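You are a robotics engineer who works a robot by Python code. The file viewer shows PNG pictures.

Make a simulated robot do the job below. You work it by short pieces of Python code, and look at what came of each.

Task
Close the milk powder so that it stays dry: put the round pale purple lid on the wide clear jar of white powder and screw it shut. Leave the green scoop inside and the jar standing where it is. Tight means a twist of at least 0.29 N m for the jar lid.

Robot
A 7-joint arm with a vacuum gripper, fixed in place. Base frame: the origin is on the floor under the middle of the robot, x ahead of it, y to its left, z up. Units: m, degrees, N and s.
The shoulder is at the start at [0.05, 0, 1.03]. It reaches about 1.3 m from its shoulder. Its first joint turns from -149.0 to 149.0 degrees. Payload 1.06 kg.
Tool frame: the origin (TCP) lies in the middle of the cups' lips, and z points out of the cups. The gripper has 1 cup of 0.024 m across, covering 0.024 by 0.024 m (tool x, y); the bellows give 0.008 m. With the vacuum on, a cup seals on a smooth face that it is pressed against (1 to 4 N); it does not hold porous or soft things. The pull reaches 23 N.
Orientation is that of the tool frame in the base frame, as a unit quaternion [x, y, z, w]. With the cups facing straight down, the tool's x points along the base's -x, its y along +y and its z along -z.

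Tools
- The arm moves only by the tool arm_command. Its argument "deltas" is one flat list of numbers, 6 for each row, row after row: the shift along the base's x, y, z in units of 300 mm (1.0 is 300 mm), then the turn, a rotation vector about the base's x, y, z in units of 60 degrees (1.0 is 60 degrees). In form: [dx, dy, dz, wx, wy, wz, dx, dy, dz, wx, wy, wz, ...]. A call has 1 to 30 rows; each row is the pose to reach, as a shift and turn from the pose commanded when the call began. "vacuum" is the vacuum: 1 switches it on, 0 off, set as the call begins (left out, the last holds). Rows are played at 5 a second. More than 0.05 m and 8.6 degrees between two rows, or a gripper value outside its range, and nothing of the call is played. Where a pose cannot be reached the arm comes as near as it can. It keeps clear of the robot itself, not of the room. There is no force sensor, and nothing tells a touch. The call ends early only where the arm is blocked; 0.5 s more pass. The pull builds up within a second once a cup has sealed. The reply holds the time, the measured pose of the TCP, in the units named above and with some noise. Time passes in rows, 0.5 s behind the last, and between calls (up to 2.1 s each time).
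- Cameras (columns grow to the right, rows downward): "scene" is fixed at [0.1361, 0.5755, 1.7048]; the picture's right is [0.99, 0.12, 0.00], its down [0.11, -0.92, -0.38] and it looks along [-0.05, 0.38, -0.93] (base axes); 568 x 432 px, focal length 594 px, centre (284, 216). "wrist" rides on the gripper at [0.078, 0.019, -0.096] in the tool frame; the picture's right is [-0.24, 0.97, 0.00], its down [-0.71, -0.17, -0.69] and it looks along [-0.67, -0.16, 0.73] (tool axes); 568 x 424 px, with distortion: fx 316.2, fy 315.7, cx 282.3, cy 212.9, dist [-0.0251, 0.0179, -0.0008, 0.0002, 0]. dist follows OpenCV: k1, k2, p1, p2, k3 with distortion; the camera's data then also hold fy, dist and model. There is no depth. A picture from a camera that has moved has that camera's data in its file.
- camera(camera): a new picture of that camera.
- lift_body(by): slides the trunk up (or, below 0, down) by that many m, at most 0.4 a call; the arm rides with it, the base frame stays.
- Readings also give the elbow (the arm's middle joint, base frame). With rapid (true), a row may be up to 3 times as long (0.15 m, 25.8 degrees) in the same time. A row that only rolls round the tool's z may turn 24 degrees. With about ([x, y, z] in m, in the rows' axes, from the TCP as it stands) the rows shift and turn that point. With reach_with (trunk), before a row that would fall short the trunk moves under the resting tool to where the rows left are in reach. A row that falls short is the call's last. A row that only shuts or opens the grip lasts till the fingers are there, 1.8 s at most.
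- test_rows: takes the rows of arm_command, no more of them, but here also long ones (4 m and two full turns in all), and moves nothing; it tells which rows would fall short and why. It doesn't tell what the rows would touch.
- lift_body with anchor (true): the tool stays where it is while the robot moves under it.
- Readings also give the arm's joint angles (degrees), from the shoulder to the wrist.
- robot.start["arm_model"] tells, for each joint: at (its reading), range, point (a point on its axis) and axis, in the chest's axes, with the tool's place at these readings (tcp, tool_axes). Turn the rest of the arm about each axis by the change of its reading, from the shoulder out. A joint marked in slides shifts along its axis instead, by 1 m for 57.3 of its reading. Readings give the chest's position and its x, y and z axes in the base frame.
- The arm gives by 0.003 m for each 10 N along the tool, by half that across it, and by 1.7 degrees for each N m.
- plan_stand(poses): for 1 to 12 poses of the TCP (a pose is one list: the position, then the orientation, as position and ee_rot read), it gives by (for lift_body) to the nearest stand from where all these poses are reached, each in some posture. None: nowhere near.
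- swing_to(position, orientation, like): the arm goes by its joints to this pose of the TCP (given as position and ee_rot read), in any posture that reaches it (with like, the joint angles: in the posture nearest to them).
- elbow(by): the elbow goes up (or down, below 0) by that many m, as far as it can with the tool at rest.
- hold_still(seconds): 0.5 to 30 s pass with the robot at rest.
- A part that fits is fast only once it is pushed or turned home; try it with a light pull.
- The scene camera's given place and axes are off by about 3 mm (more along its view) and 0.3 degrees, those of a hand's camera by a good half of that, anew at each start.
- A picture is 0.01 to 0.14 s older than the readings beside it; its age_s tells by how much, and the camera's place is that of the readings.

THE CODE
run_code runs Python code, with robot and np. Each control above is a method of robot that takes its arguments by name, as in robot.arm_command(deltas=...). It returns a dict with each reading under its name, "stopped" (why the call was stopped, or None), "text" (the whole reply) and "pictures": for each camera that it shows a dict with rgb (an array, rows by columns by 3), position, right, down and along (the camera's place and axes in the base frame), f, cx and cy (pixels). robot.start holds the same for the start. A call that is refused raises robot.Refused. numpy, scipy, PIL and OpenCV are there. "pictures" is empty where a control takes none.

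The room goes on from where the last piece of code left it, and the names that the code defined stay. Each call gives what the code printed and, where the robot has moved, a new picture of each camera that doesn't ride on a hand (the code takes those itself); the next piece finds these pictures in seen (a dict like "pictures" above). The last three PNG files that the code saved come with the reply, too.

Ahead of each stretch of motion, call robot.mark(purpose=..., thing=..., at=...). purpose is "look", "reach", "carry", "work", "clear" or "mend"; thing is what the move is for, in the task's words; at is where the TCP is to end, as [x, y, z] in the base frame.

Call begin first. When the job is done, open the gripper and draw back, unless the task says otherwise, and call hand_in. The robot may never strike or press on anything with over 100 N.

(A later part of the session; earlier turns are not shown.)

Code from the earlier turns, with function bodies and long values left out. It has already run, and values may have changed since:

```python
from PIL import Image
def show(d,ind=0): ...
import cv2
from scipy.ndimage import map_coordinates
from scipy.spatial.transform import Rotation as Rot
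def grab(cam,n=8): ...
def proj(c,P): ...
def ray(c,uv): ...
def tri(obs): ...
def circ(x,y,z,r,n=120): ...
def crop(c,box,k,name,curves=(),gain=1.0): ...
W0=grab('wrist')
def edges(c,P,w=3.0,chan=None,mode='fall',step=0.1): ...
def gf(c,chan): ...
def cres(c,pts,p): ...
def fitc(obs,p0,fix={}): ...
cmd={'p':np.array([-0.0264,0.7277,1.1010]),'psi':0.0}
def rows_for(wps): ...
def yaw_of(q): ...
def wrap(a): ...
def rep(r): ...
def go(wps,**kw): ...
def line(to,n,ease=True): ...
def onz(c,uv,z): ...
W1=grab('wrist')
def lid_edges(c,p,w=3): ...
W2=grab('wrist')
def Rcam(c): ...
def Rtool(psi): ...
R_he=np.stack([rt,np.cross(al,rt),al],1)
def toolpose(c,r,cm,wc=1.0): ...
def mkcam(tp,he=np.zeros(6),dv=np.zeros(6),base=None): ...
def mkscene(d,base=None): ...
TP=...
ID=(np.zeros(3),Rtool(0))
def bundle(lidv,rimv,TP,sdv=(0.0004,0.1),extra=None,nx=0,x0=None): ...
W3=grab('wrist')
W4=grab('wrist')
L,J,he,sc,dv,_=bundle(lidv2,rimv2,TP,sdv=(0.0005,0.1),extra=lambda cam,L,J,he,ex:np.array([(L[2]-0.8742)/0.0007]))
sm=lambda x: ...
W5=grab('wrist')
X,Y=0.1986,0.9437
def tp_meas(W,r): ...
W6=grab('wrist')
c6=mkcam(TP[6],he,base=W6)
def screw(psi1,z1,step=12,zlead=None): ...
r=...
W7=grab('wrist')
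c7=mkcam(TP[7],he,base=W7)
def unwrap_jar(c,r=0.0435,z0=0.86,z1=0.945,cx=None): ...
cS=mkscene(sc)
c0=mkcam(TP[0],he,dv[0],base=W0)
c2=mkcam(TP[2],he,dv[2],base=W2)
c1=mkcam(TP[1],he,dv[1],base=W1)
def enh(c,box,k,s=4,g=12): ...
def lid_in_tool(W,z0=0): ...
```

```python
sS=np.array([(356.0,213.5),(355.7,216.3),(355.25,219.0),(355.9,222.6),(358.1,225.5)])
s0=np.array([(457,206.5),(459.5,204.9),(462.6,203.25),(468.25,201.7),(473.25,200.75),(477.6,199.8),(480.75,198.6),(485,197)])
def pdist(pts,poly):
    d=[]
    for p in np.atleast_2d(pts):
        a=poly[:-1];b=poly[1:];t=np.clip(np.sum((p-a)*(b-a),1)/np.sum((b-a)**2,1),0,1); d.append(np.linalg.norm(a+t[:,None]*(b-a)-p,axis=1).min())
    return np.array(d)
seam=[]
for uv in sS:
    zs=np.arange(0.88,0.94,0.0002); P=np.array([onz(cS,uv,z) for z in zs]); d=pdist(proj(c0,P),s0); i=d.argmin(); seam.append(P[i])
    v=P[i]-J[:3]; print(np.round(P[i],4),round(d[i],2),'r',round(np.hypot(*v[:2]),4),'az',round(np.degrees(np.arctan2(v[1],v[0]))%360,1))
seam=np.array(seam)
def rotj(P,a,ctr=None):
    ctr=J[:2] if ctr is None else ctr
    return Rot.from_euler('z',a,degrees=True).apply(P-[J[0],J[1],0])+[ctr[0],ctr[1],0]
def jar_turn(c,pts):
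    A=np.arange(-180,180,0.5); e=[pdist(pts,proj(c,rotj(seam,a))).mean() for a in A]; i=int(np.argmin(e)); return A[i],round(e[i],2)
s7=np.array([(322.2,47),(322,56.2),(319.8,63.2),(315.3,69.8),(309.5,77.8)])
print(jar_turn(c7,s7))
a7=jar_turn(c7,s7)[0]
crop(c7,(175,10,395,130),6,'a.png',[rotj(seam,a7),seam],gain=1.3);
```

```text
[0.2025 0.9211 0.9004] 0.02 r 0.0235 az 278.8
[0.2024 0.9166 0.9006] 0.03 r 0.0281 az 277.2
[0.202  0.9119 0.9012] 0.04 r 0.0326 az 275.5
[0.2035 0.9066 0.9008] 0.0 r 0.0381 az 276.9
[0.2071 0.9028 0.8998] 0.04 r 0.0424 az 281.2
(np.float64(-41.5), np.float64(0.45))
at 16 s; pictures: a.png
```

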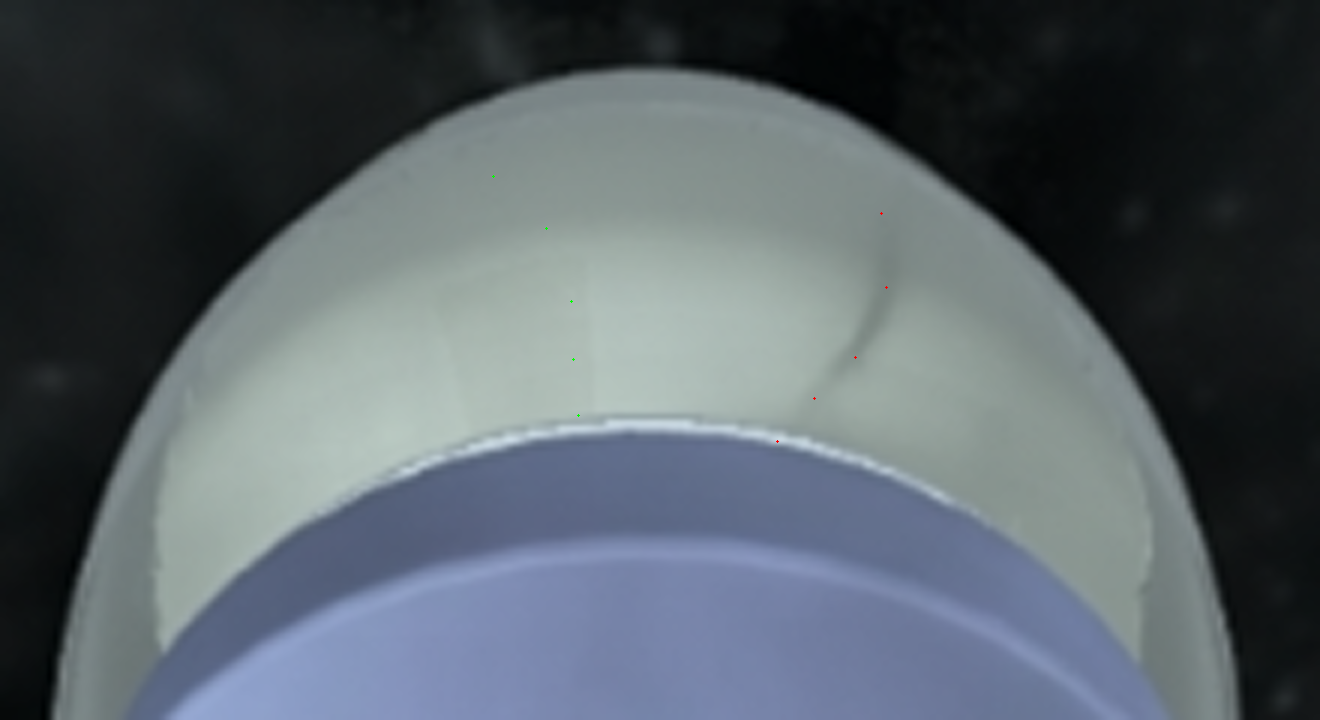

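```python
robot.mark(purpose='work',thing='round pale purple lid',at=[X,Y,0.961])
wps=[[X,Y,0.956,99],[X,Y,0.952,99],[X,Y,0.949,97],[X,Y,0.9485,89],[X,Y,0.9484,78],[X,Y,0.9483,67],[X,Y,0.9482,56],[X,Y,0.9481,49]]
r=go(wps);print(r['chest axes'],r['chest position'])
VW={}
def look(r,name):
    W=grab('wrist');tp=tp_meas(W,r);c=mkcam(tp,he,base=W);VW[name]=(W,tp,c,dict(cmd),r)
    lt,_=lid_in_tool(W,0.002)
    yc,_t=yaw_of(Rot.from_matrix(Rcam(W)@R_he.T).as_quat())
    print('tcp',np.round(tp[0],4),'lid in tool',lt,'lid top',round(tp[0][2]+lt[2]/1000,4),'cam yaw err',round(wrap(yc-cmd['psi']),2),'joint yaw err',round(wrap(-r['joint angles'][0]-r['joint angles'][6]-cmd['psi']),2))
    im=crop(c,(175,10,395,130),6,None,gain=1.3); e=enh(c,(175,10,395,130),6)
    Image.fromarray(np.vstack([im,np.dstack([e]*3)])).save('a.png')
    return c
c8=look(r,8)
```

```text
t 17.9 stopped None pos [0.1991, 0.9428, 0.9565] err mm [ 0.5 -0.9  8.4] psi cmd 49.0 yaw err 0.03 tilt [0.06 0.15] q [-81.0, 97.1, 14.0, 13.7, 0.0, -96.9, 32.0] chest 1.0302
[[1.0, -0.0001, 0.0003], [0.0001, 1.0, 0.0013], [-0.0003, -0.0013, 1.0]] [-0.0014, -0.0008, 1.0302]
tcp [0.1989 0.9433 0.9568] lid in tool [-0.86  0.42  6.59 39.6 ] lid top 0.9634 cam yaw err 0.05 joint yaw err 0.0
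at 18 s; pictures: scene, a.png
```

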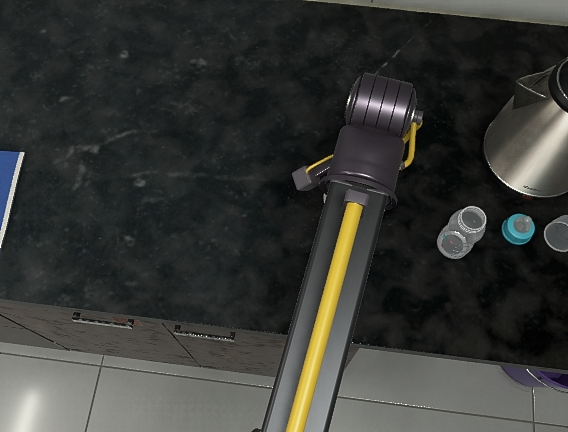

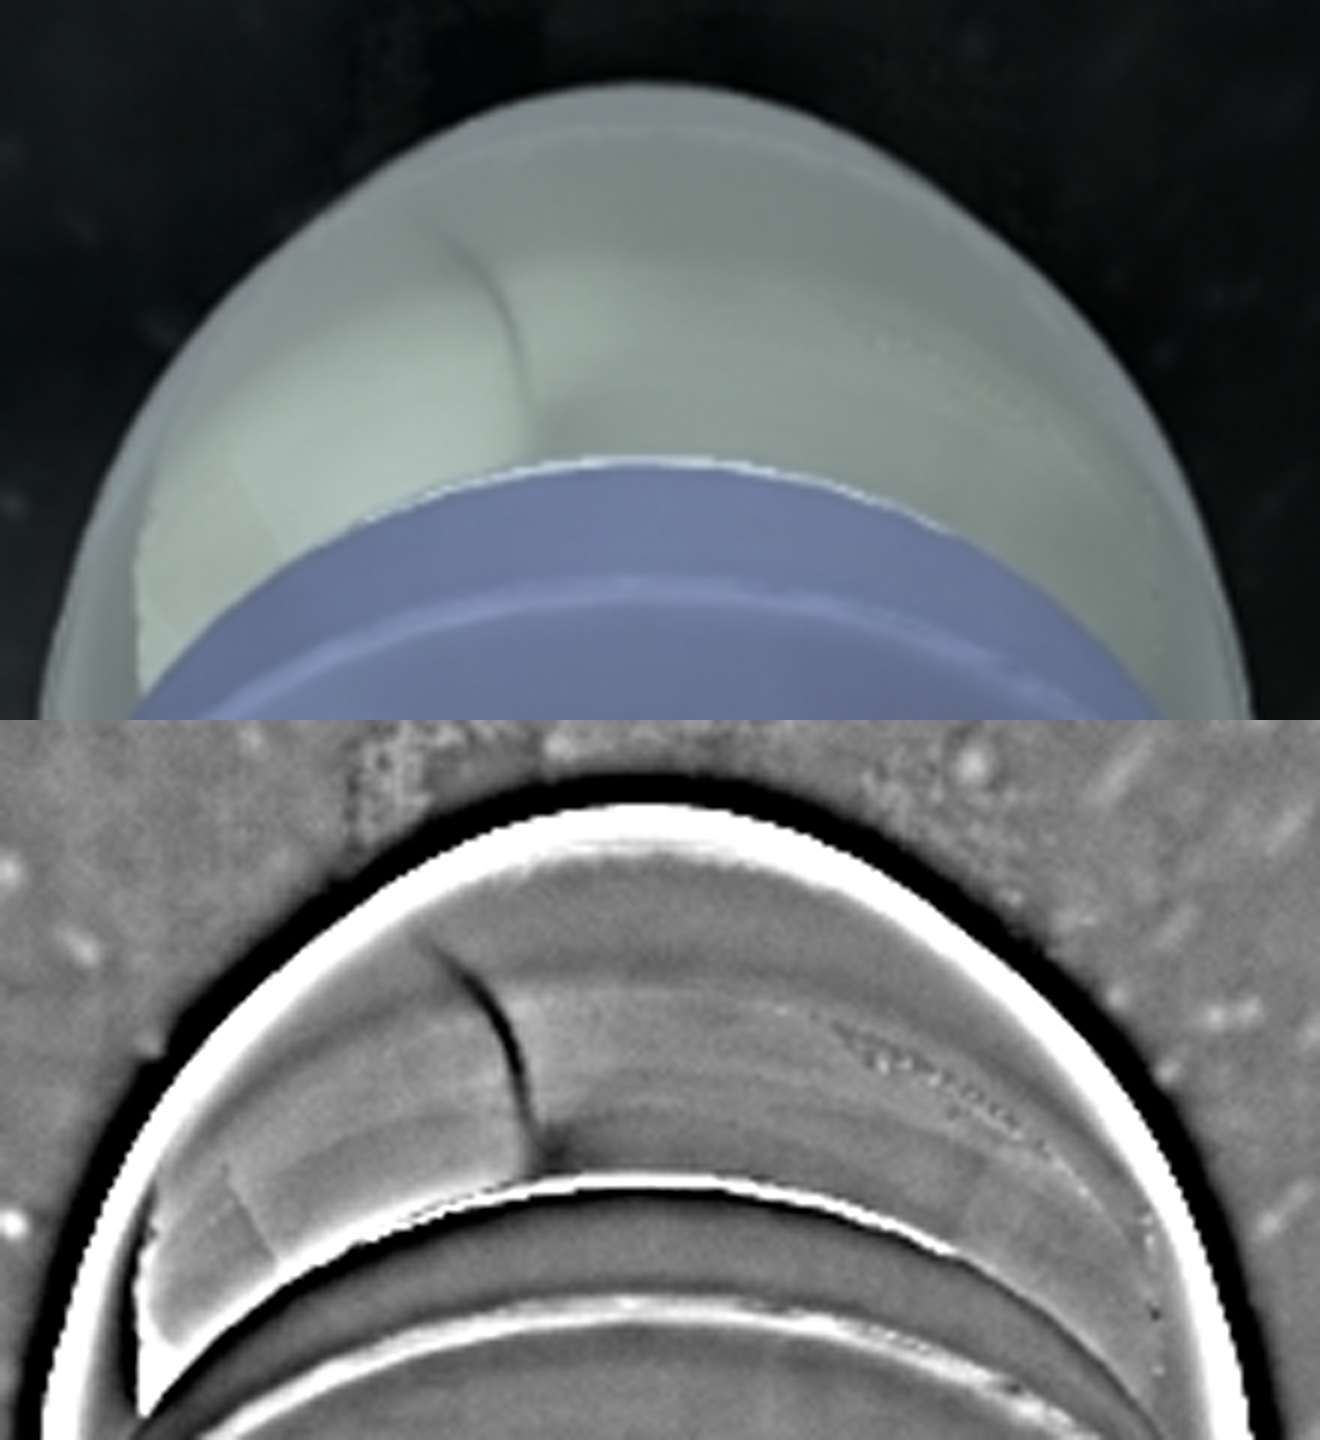

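```python
from scipy.interpolate import interp1d
seamd=interp1d(np.arange(5),seam,axis=0,kind='quadratic')(np.linspace(1.2,3.6,20))
def jar_auto(c):
    G=c['rgb'].mean(2); D=cv2.GaussianBlur(G,(0,0),0.8)-cv2.GaussianBlur(G,(0,0),3)
    d=c['position'][:2]-J[:2]; azc=np.degrees(np.arctan2(d[1],d[0]))
    a0=wrap(azc-277); A=np.arange(a0-52,a0+52,0.25); s=[]
    for a in A:
        uv=proj(c,rotj(seamd,a)); s.append(np.median(map_coordinates(D,[uv[:,1],uv[:,0]],order=1)))
    i=int(np.argmin(s)); return round(float(A[i]),2),round(float(s[i]),2),round(float(np.median(s)),2)
print(jar_auto(c7),jar_auto(c8))
def prof(W):
    G=W['rgb'][:,278:287].mean(1); return G
def jar_vs_lid(W):
    cI=mkcam(ID,he,base=W); lt,_=lid_in_tool(W,0.003); lt=lt/1000
    # outer edge of the collar and lower edge of the lid on the middle column
    G=W['rgb'][:,278:287].mean(1).mean(1); rows=np.arange(60,100,0.05); v=map_coordinates(G,[rows],order=3); g=np.gradient(v)
    r1=rows[g.argmax()]; r2=rows[g.argmin()]
    return round(r1,2),round(r2,2),round(r2-r1,2)
for W in (W6,W7,VW[8][0]): print(jar_vs_lid(W))
crop(c8,(130,0,440,280),4,'a.png',gain=1.2);
```

```text
(-41.19, -5.39, 0.45) (-42.13, -4.91, 0.19)
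(np.float64(76.6), np.float64(79.55), np.float64(2.95))
(np.float64(79.5), np.float64(81.3), np.float64(1.8))
(np.float64(85.4), np.float64(87.0), np.float64(1.6))
at 18 s; pictures: a.png
```

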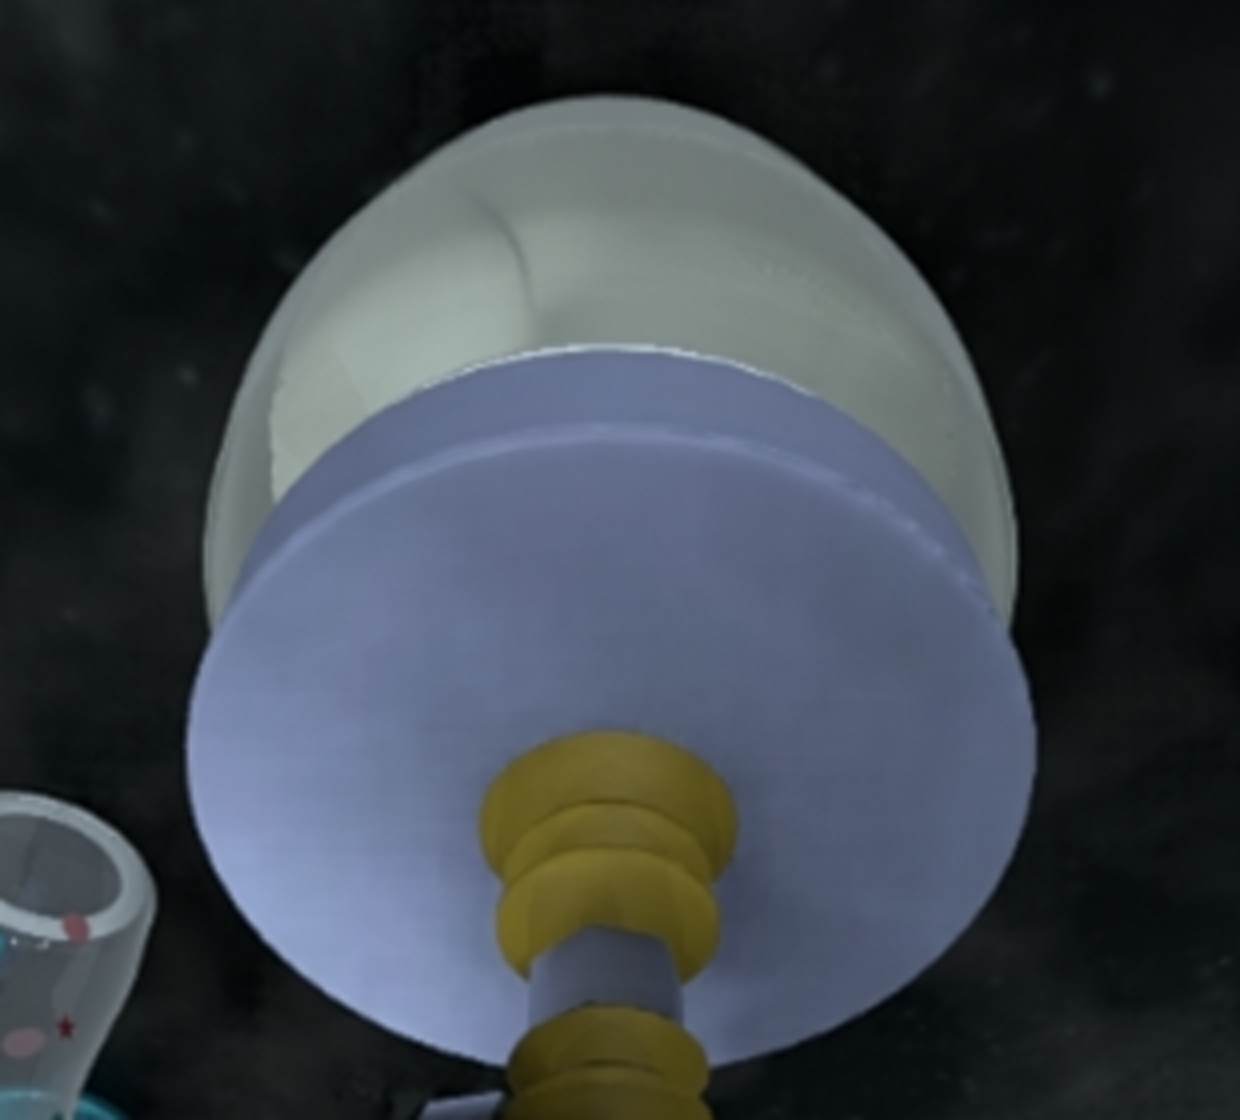

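```python
r=go(screw(-21,0.9445,12,0.7));print(r['chest axes'],r['chest position'])
c9=look(r,9);print(jar_vs_lid(VW[9][0]))
```

```text
t 19.6 stopped None pos [0.199, 0.944, 0.9545] err mm [ 0.4  0.3 10. ] psi cmd -21.0 yaw err 0.27 tilt [0.08 0.45] q [-81.0, 96.9, 13.9, 13.7, 0.0, -96.6, 101.9] chest 1.0302
[[1.0, 0.0, 0.0003], [0.0, 1.0, 0.0016], [-0.0003, -0.0016, 1.0]] [-0.0014, -0.001, 1.0302]
tcp [0.1987 0.9442 0.9548] lid in tool [-0.62  0.29  8.42 39.6 ] lid top 0.9632 cam yaw err 0.12 joint yaw err 0.1
(np.float64(88.05), np.float64(89.55), np.float64(1.5))
at 20 s; pictures: scene, a.png
```

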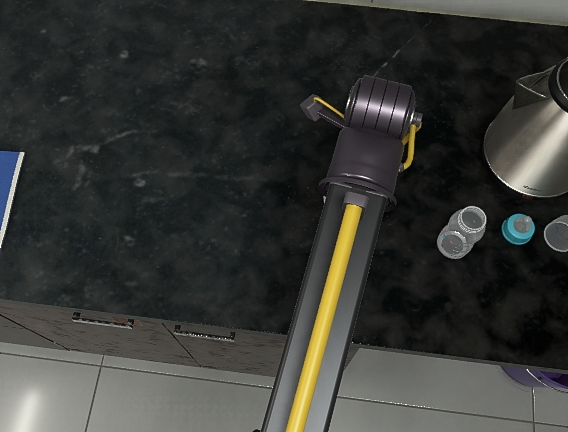

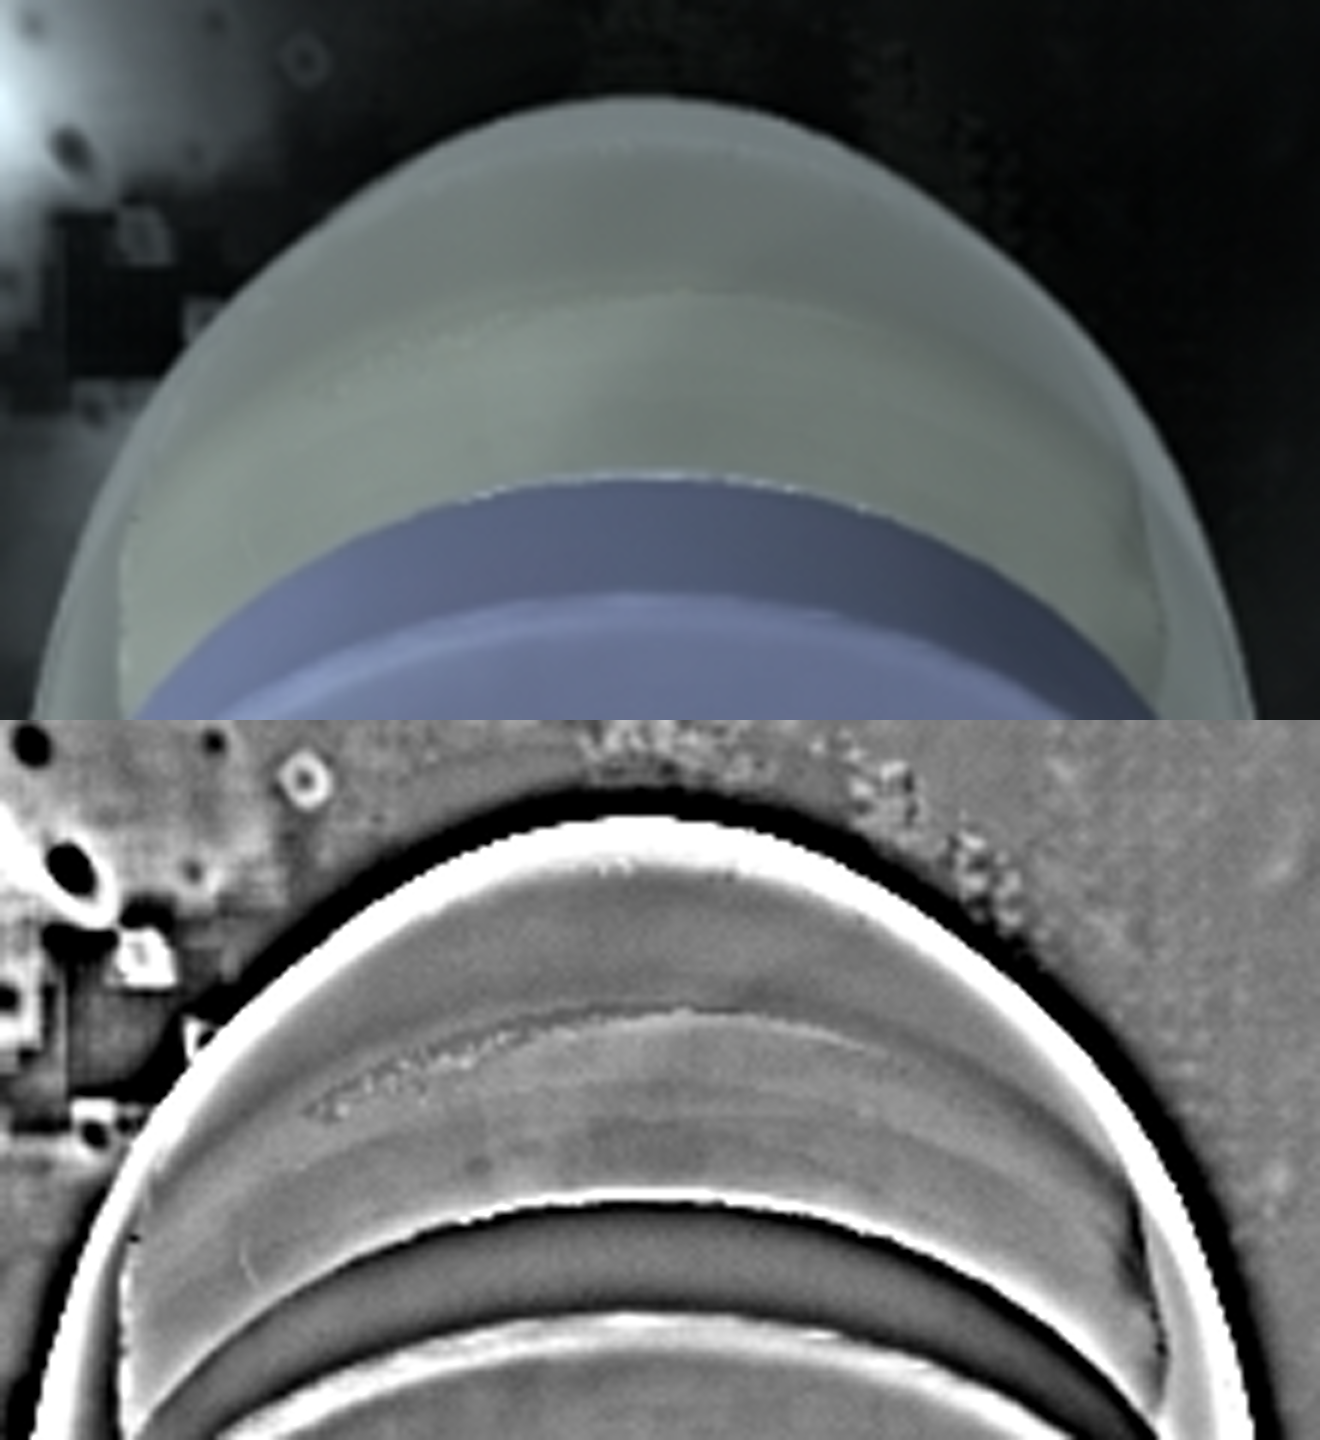

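```python
def unwrap_top(c,z=0.9005,r0=0.024,r1=0.05,g=14):
    az=np.radians(np.arange(0,360,0.25)); rr=np.arange(r0,r1,0.00017)
    A,Rr=np.meshgrid(az,rr); P=np.stack([J[0]+Rr*np.cos(A),J[1]+Rr*np.sin(A),z+0*A],-1).reshape(-1,3)
    uv=proj(c,P).reshape(*A.shape,2).astype(np.float32)
    G=c['rgb'].mean(2); D=((G-cv2.GaussianBlur(G,(0,0),4))*g+128).astype(np.float32)
    im=cv2.remap(D,uv[...,0],uv[...,1],cv2.INTER_CUBIC)
    d=c['position'][:2]-J[:2]; d/=np.linalg.norm(d); im[(np.cos(A)*d[0]+np.sin(A)*d[1])<0.3]=60
    im=np.dstack([np.clip(im,0,255).astype(np.uint8)]*3).copy()
    for a in range(0,360,10): 
        cv2.line(im,(a*4,0),(a*4,8),(255,0,0),1)
        if a%30==0: cv2.putText(im,str(a),(a*4+2,22),0,0.45,(255,255,0),1)
    return im
r=go(screw(-88,0.9432,12,0.5));print(r['chest axes'],r['chest position'])
c10=look(r,10);print(jar_vs_lid(VW[10][0]))
Image.fromarray(np.vstack([unwrap_top(c) for c in (c6,c7,c8,c9,c10)])).save('b.png')
```

```text
t 21.5 stopped None pos [0.1988, 0.9435, 0.9536] err mm [ 0.2 -0.2 10.4] psi cmd -88.0 yaw err 0.27 tilt [0.16 0.33] q [-81.1, 96.9, 13.9, 13.7, -0.2, -96.6, 168.9] chest 1.0302
[[1.0, 0.0001, 0.0005], [-0.0001, 1.0, 0.0017], [-0.0005, -0.0017, 1.0]] [-0.0016, -0.0012, 1.0302]
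tcp [0.1984 0.9433 0.9533] lid in tool [-0.47  0.34  8.47 39.6 ] lid top 0.9618 cam yaw err 0.12 joint yaw err 0.2
(np.float64(87.25), np.float64(89.4), np.float64(2.15))
at 21 s; pictures: scene, a.png, b.png
```

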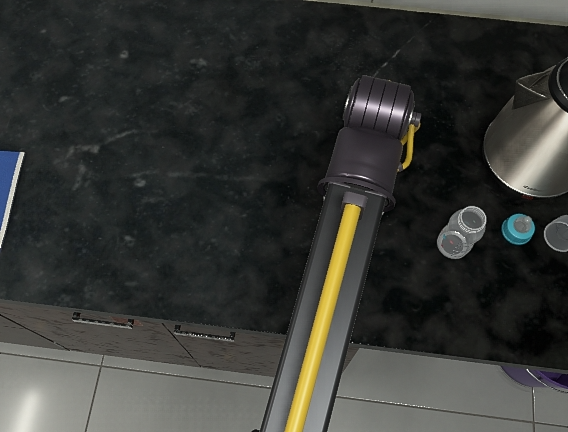

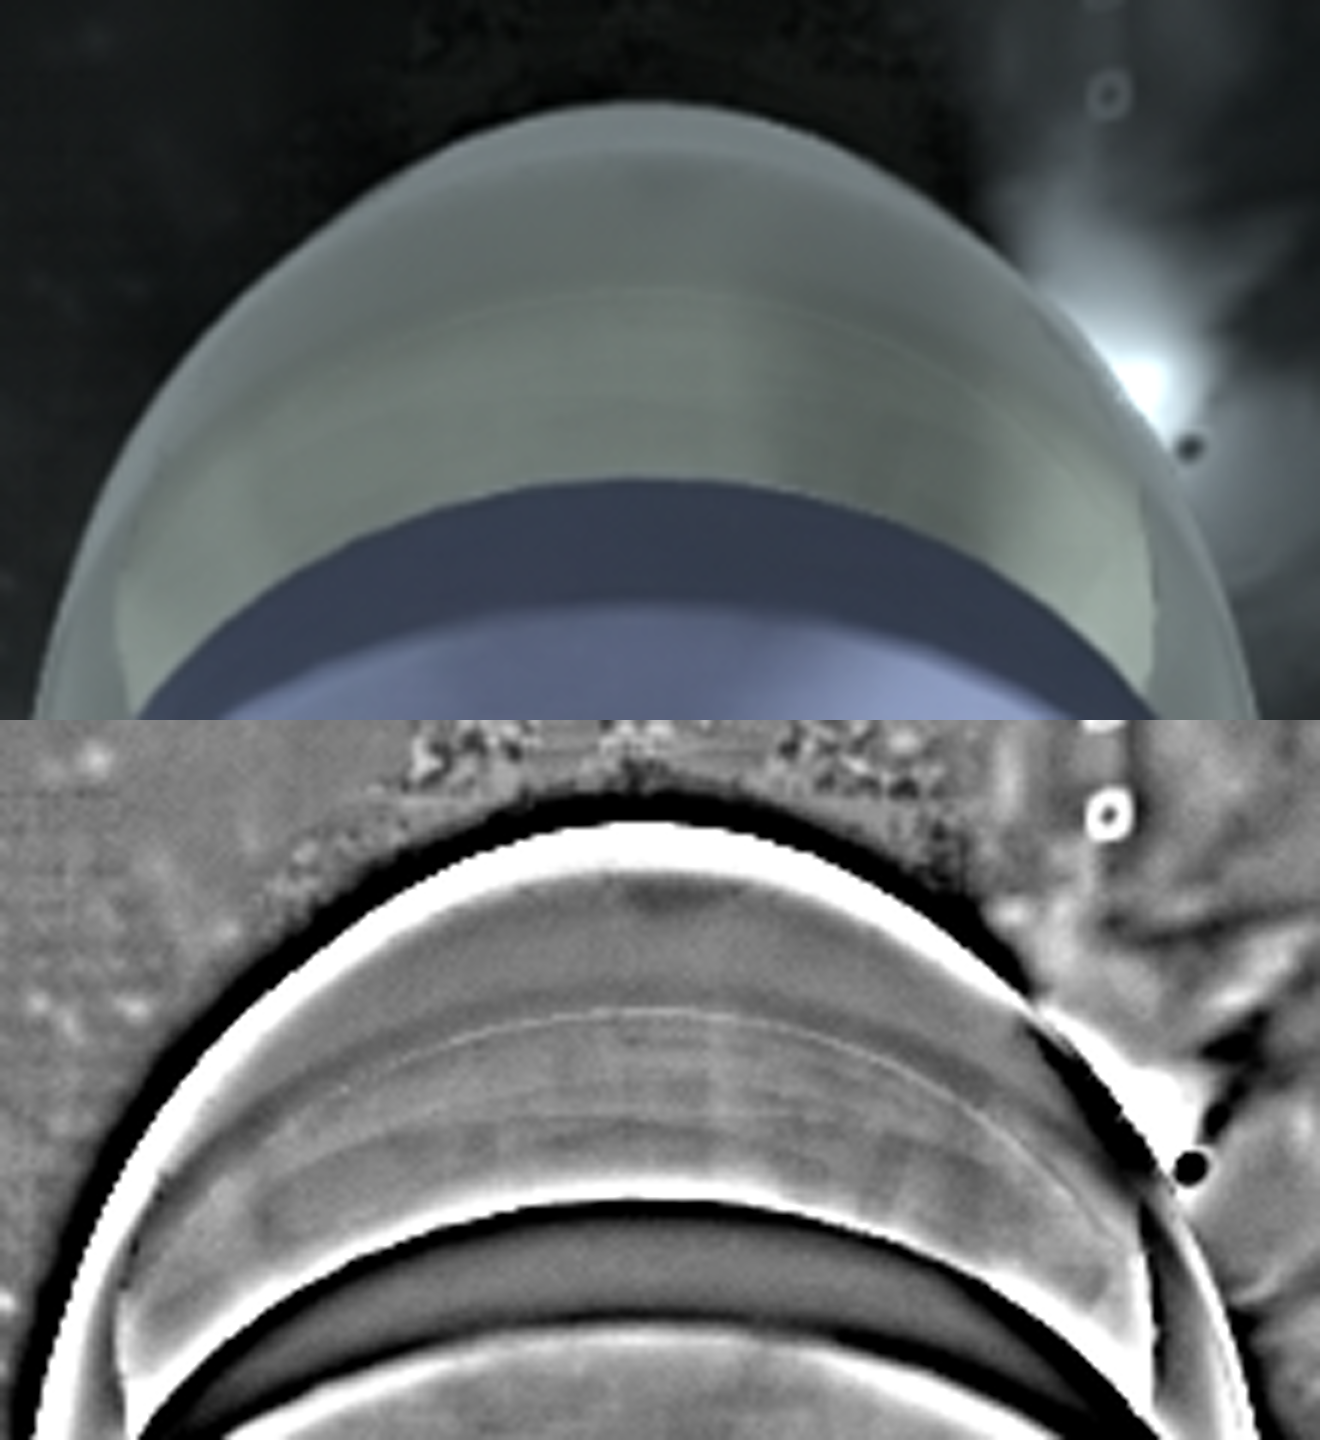

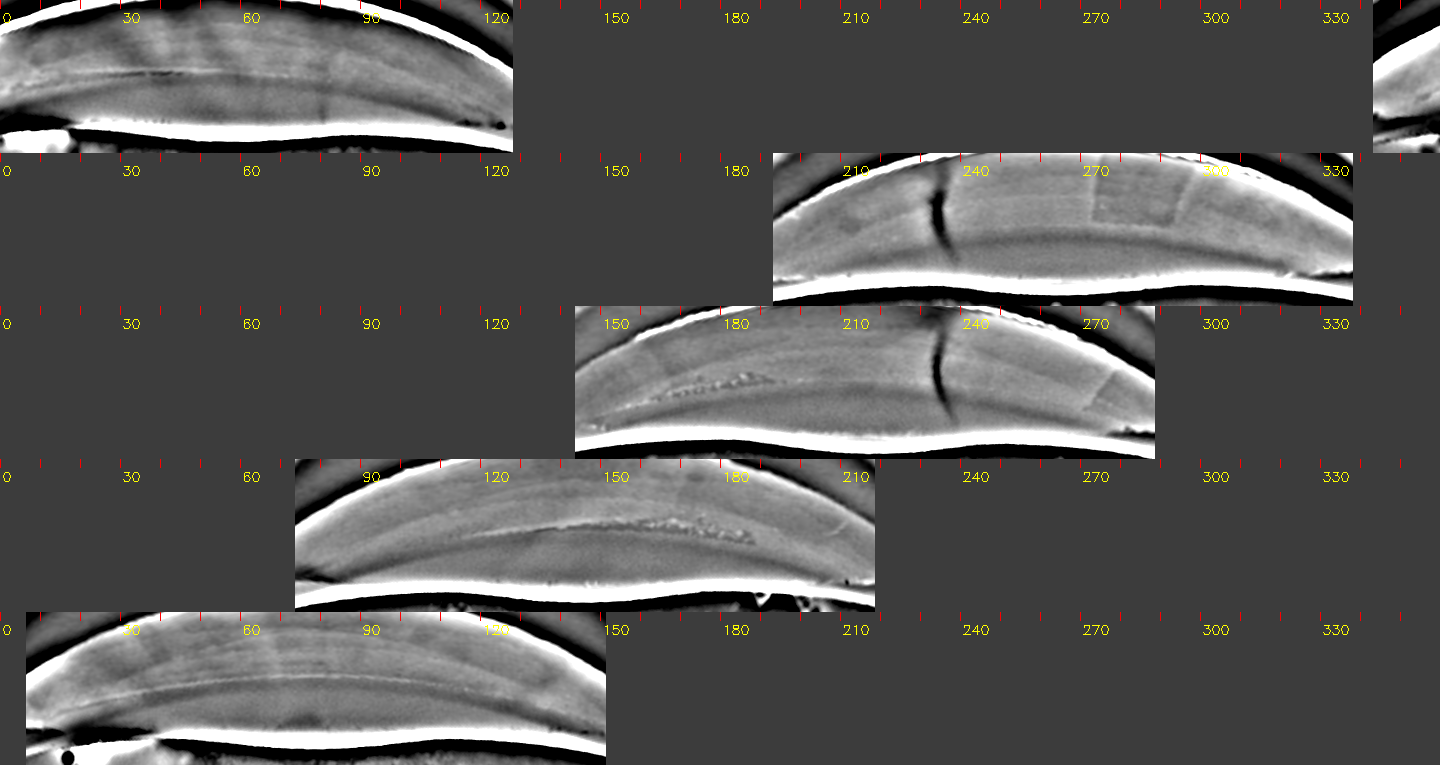

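```python
robot.mark(purpose='mend',thing='wide clear jar of white powder',at=[X,Y,0.960])
r=go([[X,Y,0.947,-88],[X,Y,0.952,-88],[X,Y,0.9555,-88]]);print(r['chest axes'],r['chest position'])
c11=look(r,11)
```

```text
t 22.5 stopped None pos [0.1992, 0.943, 0.9564] err mm [ 0.6 -0.7  0.9] psi cmd -88.0 yaw err 0.11 tilt [0.08 0.08] q [-81.0, 97.1, 13.9, 13.7, -0.2, -97.0, 168.9] chest 1.0297
[[1.0, -0.0002, 0.0], [0.0002, 1.0, -0.0002], [0.0, 0.0002, 1.0]] [-0.0007, 0.0003, 1.0297]
tcp [0.1994 0.9434 0.9565] lid in tool [-0.46  0.36  7.42 39.6 ] lid top 0.9639 cam yaw err 0.17 joint yaw err 0.1
at 22 s; pictures: scene, a.png
```

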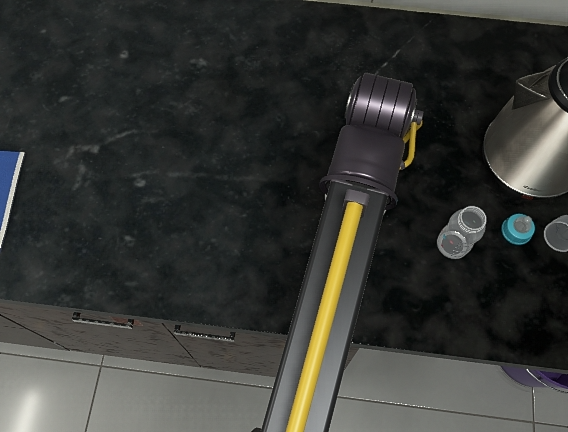

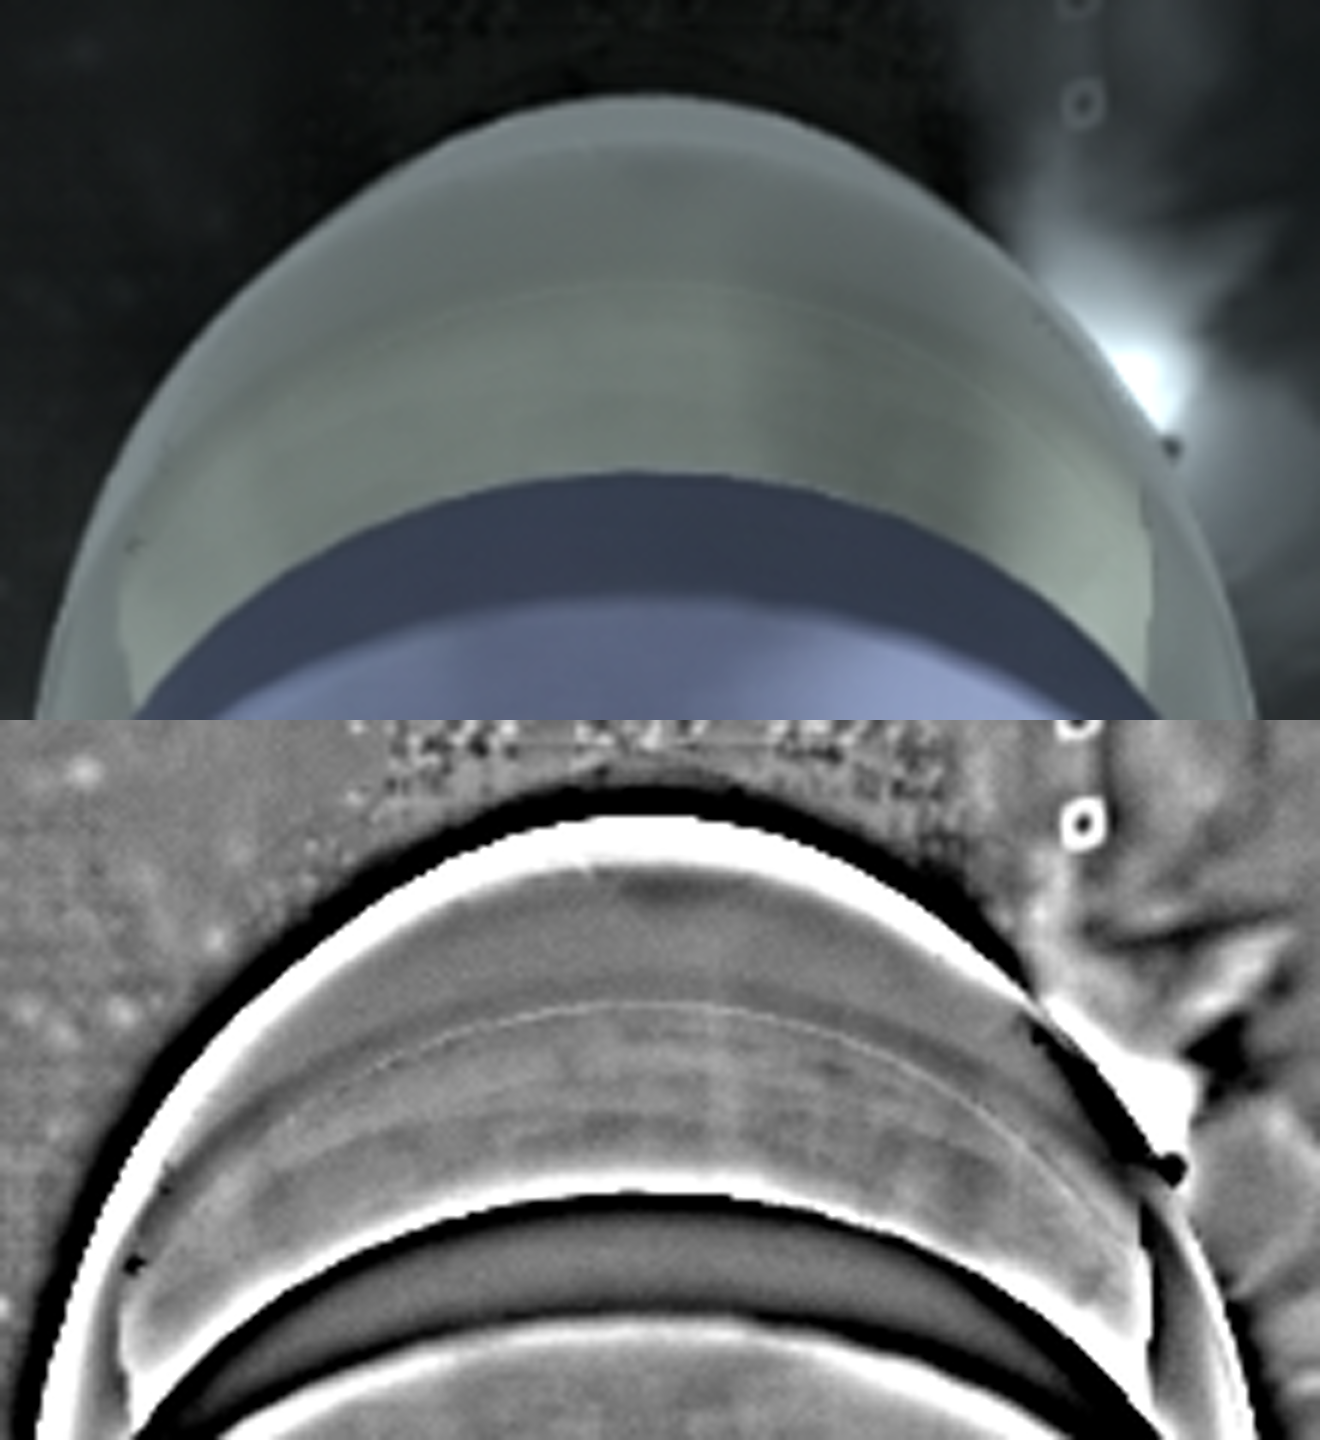

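```python
r=go(screw(-43,0.9557,12));
c12=look(r,12)
Image.fromarray(np.vstack([enh(c11,(175,10,395,130),6),enh(c12,(175,10,395,130),6)])).save('b.png')
```

```text
t 23.8 stopped None pos [0.199, 0.9447, 0.9563] err mm [0.4 1.  0.6] psi cmd -43.0 yaw err 0.18 tilt [0.23 0.28] q [-81.1, 97.1, 14.0, 13.7, -0.1, -96.9, 124.0] chest 1.0299
tcp [0.1987 0.9452 0.9568] lid in tool [-0.53  0.27  6.13 39.6 ] lid top 0.9629 cam yaw err 0.0 joint yaw err 0.1
at 24 s; pictures: scene, a.png, b.png
```

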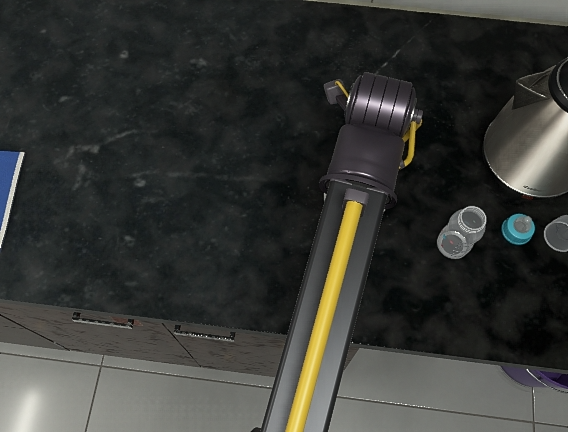

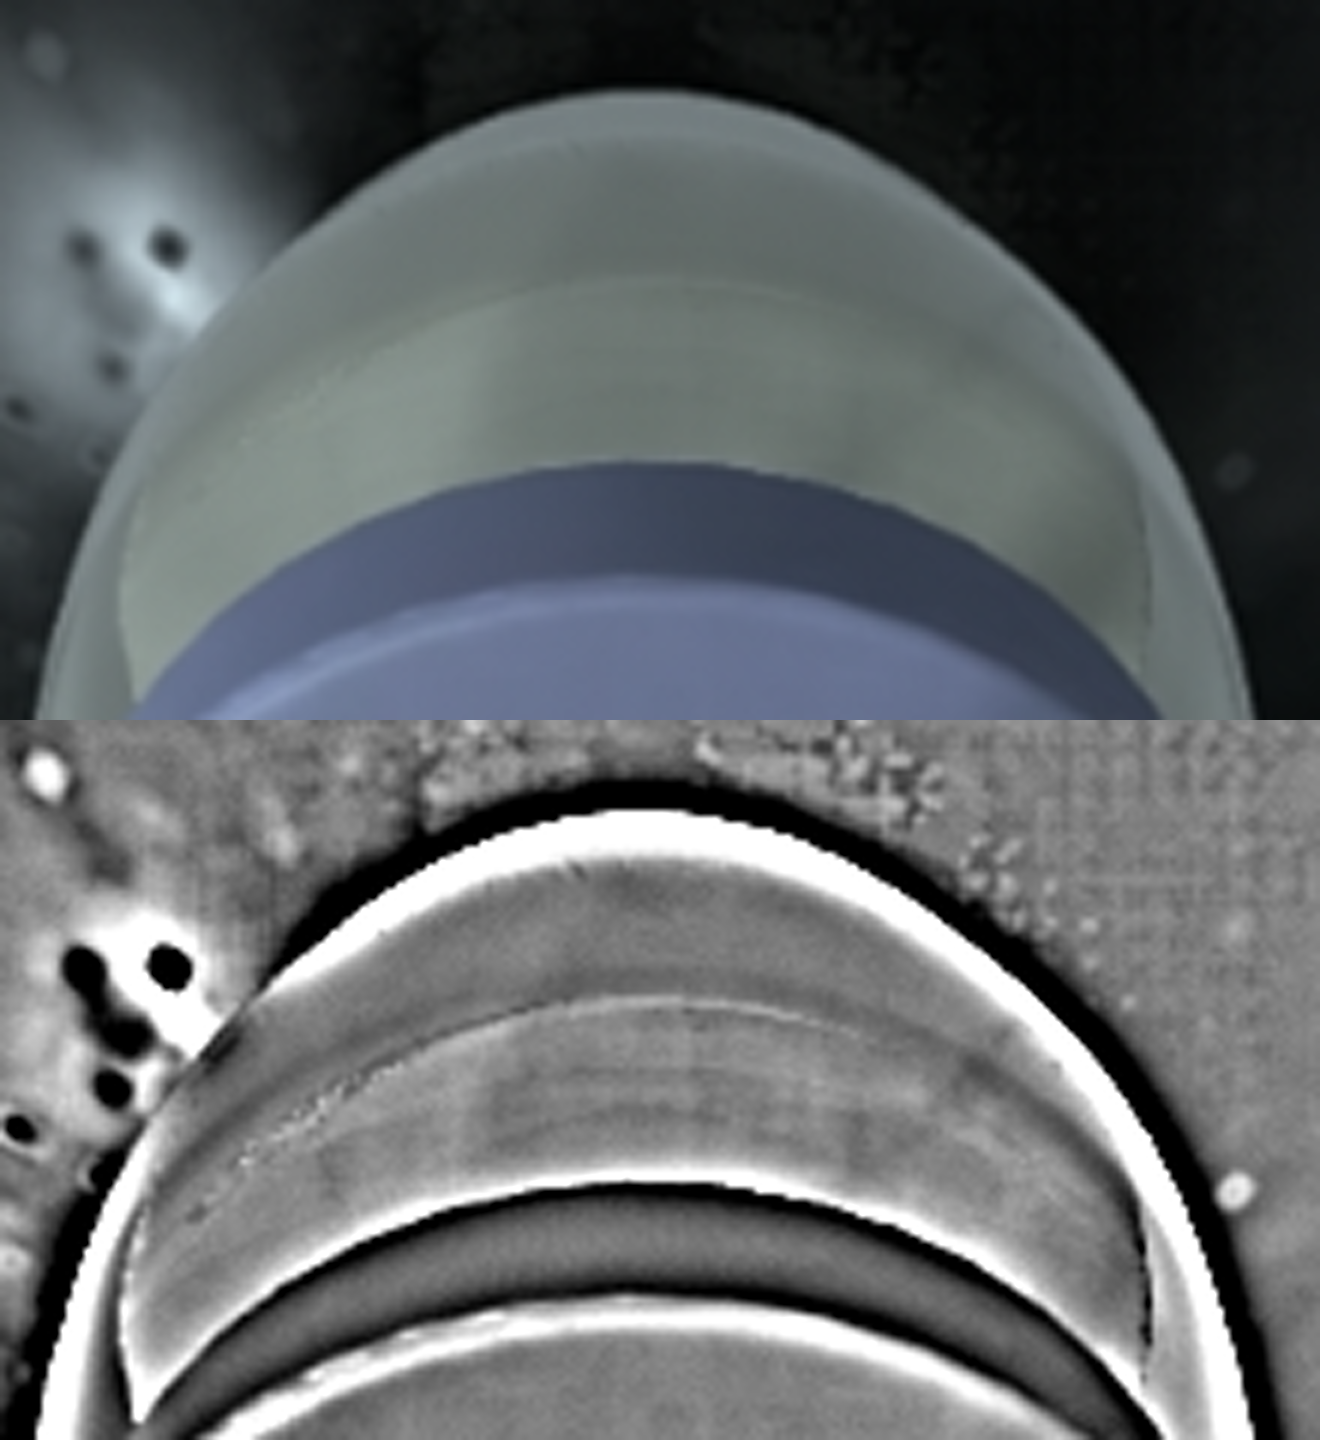

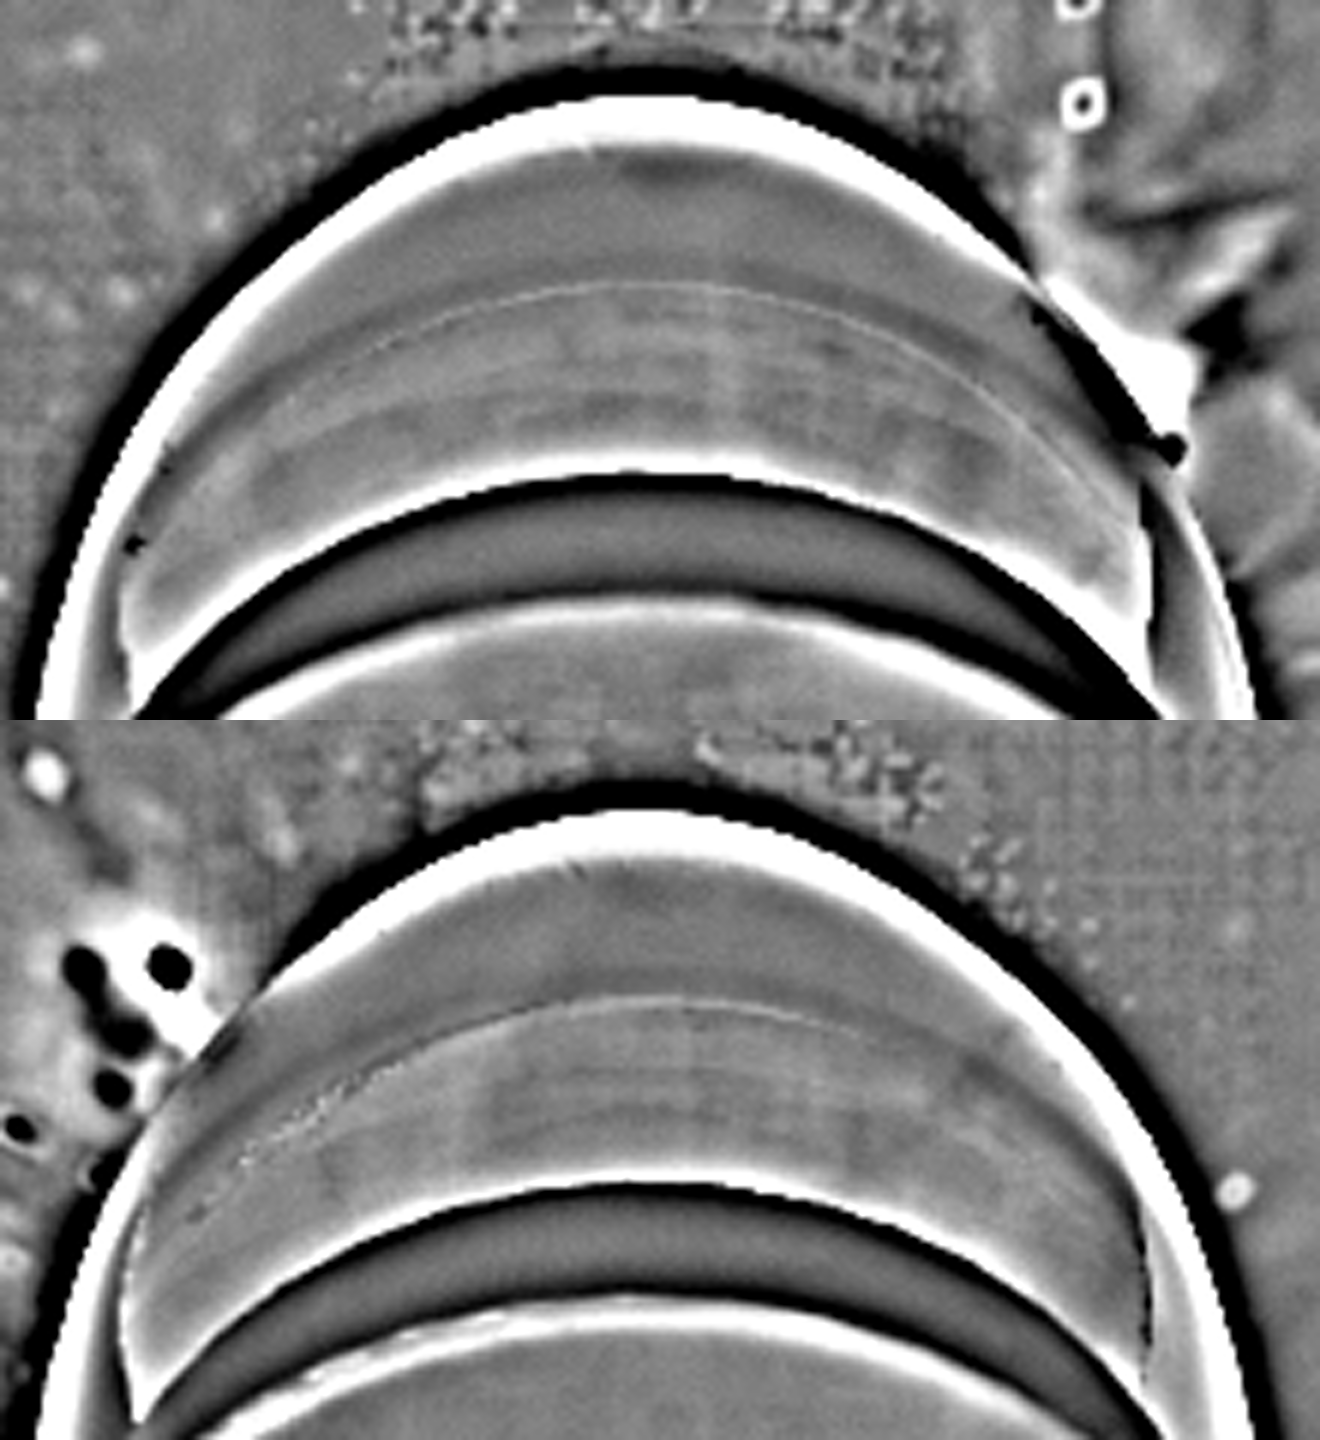

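```python
robot.mark(purpose='reach',thing='round pale purple lid',at=[X,0.944,0.967])
Y=0.9440
wps=[[X,Y,0.9557,-43],[X,Y,0.9575,-43],[X,Y,0.964,-43],[X,Y,0.970,-41]]
for ps in (-31,-11,11,33,55,77,99,120,139,150): wps.append([X,Y,0.970,ps])
wps.append([X,Y,0.967,153])
r=go(wps,vacuum=0)
c13=look(r,13);print(jar_auto(c13))
crop(c13,(130,0,440,280),4,'b.png',[rotj(seam,0)],gain=1.2);
```

```text
t 27.5 stopped None pos [0.1996, 0.945, 0.9671] err mm [1.  1.  0.1] psi cmd 153.0 yaw err -0.18 tilt [-0.11  0.03] q [-81.1, 97.8, 14.0, 13.8, 0.1, -97.7, -71.8] chest 1.0298
tcp [0.1992 0.945  0.9668] lid in tool [-0.55 -0.86 -4.14 39.6 ] lid top 0.9627 cam yaw err -0.23 joint yaw err -0.1
(5.21, -10.75, 0.56)
at 28 s; pictures: scene, a.png, b.png
```

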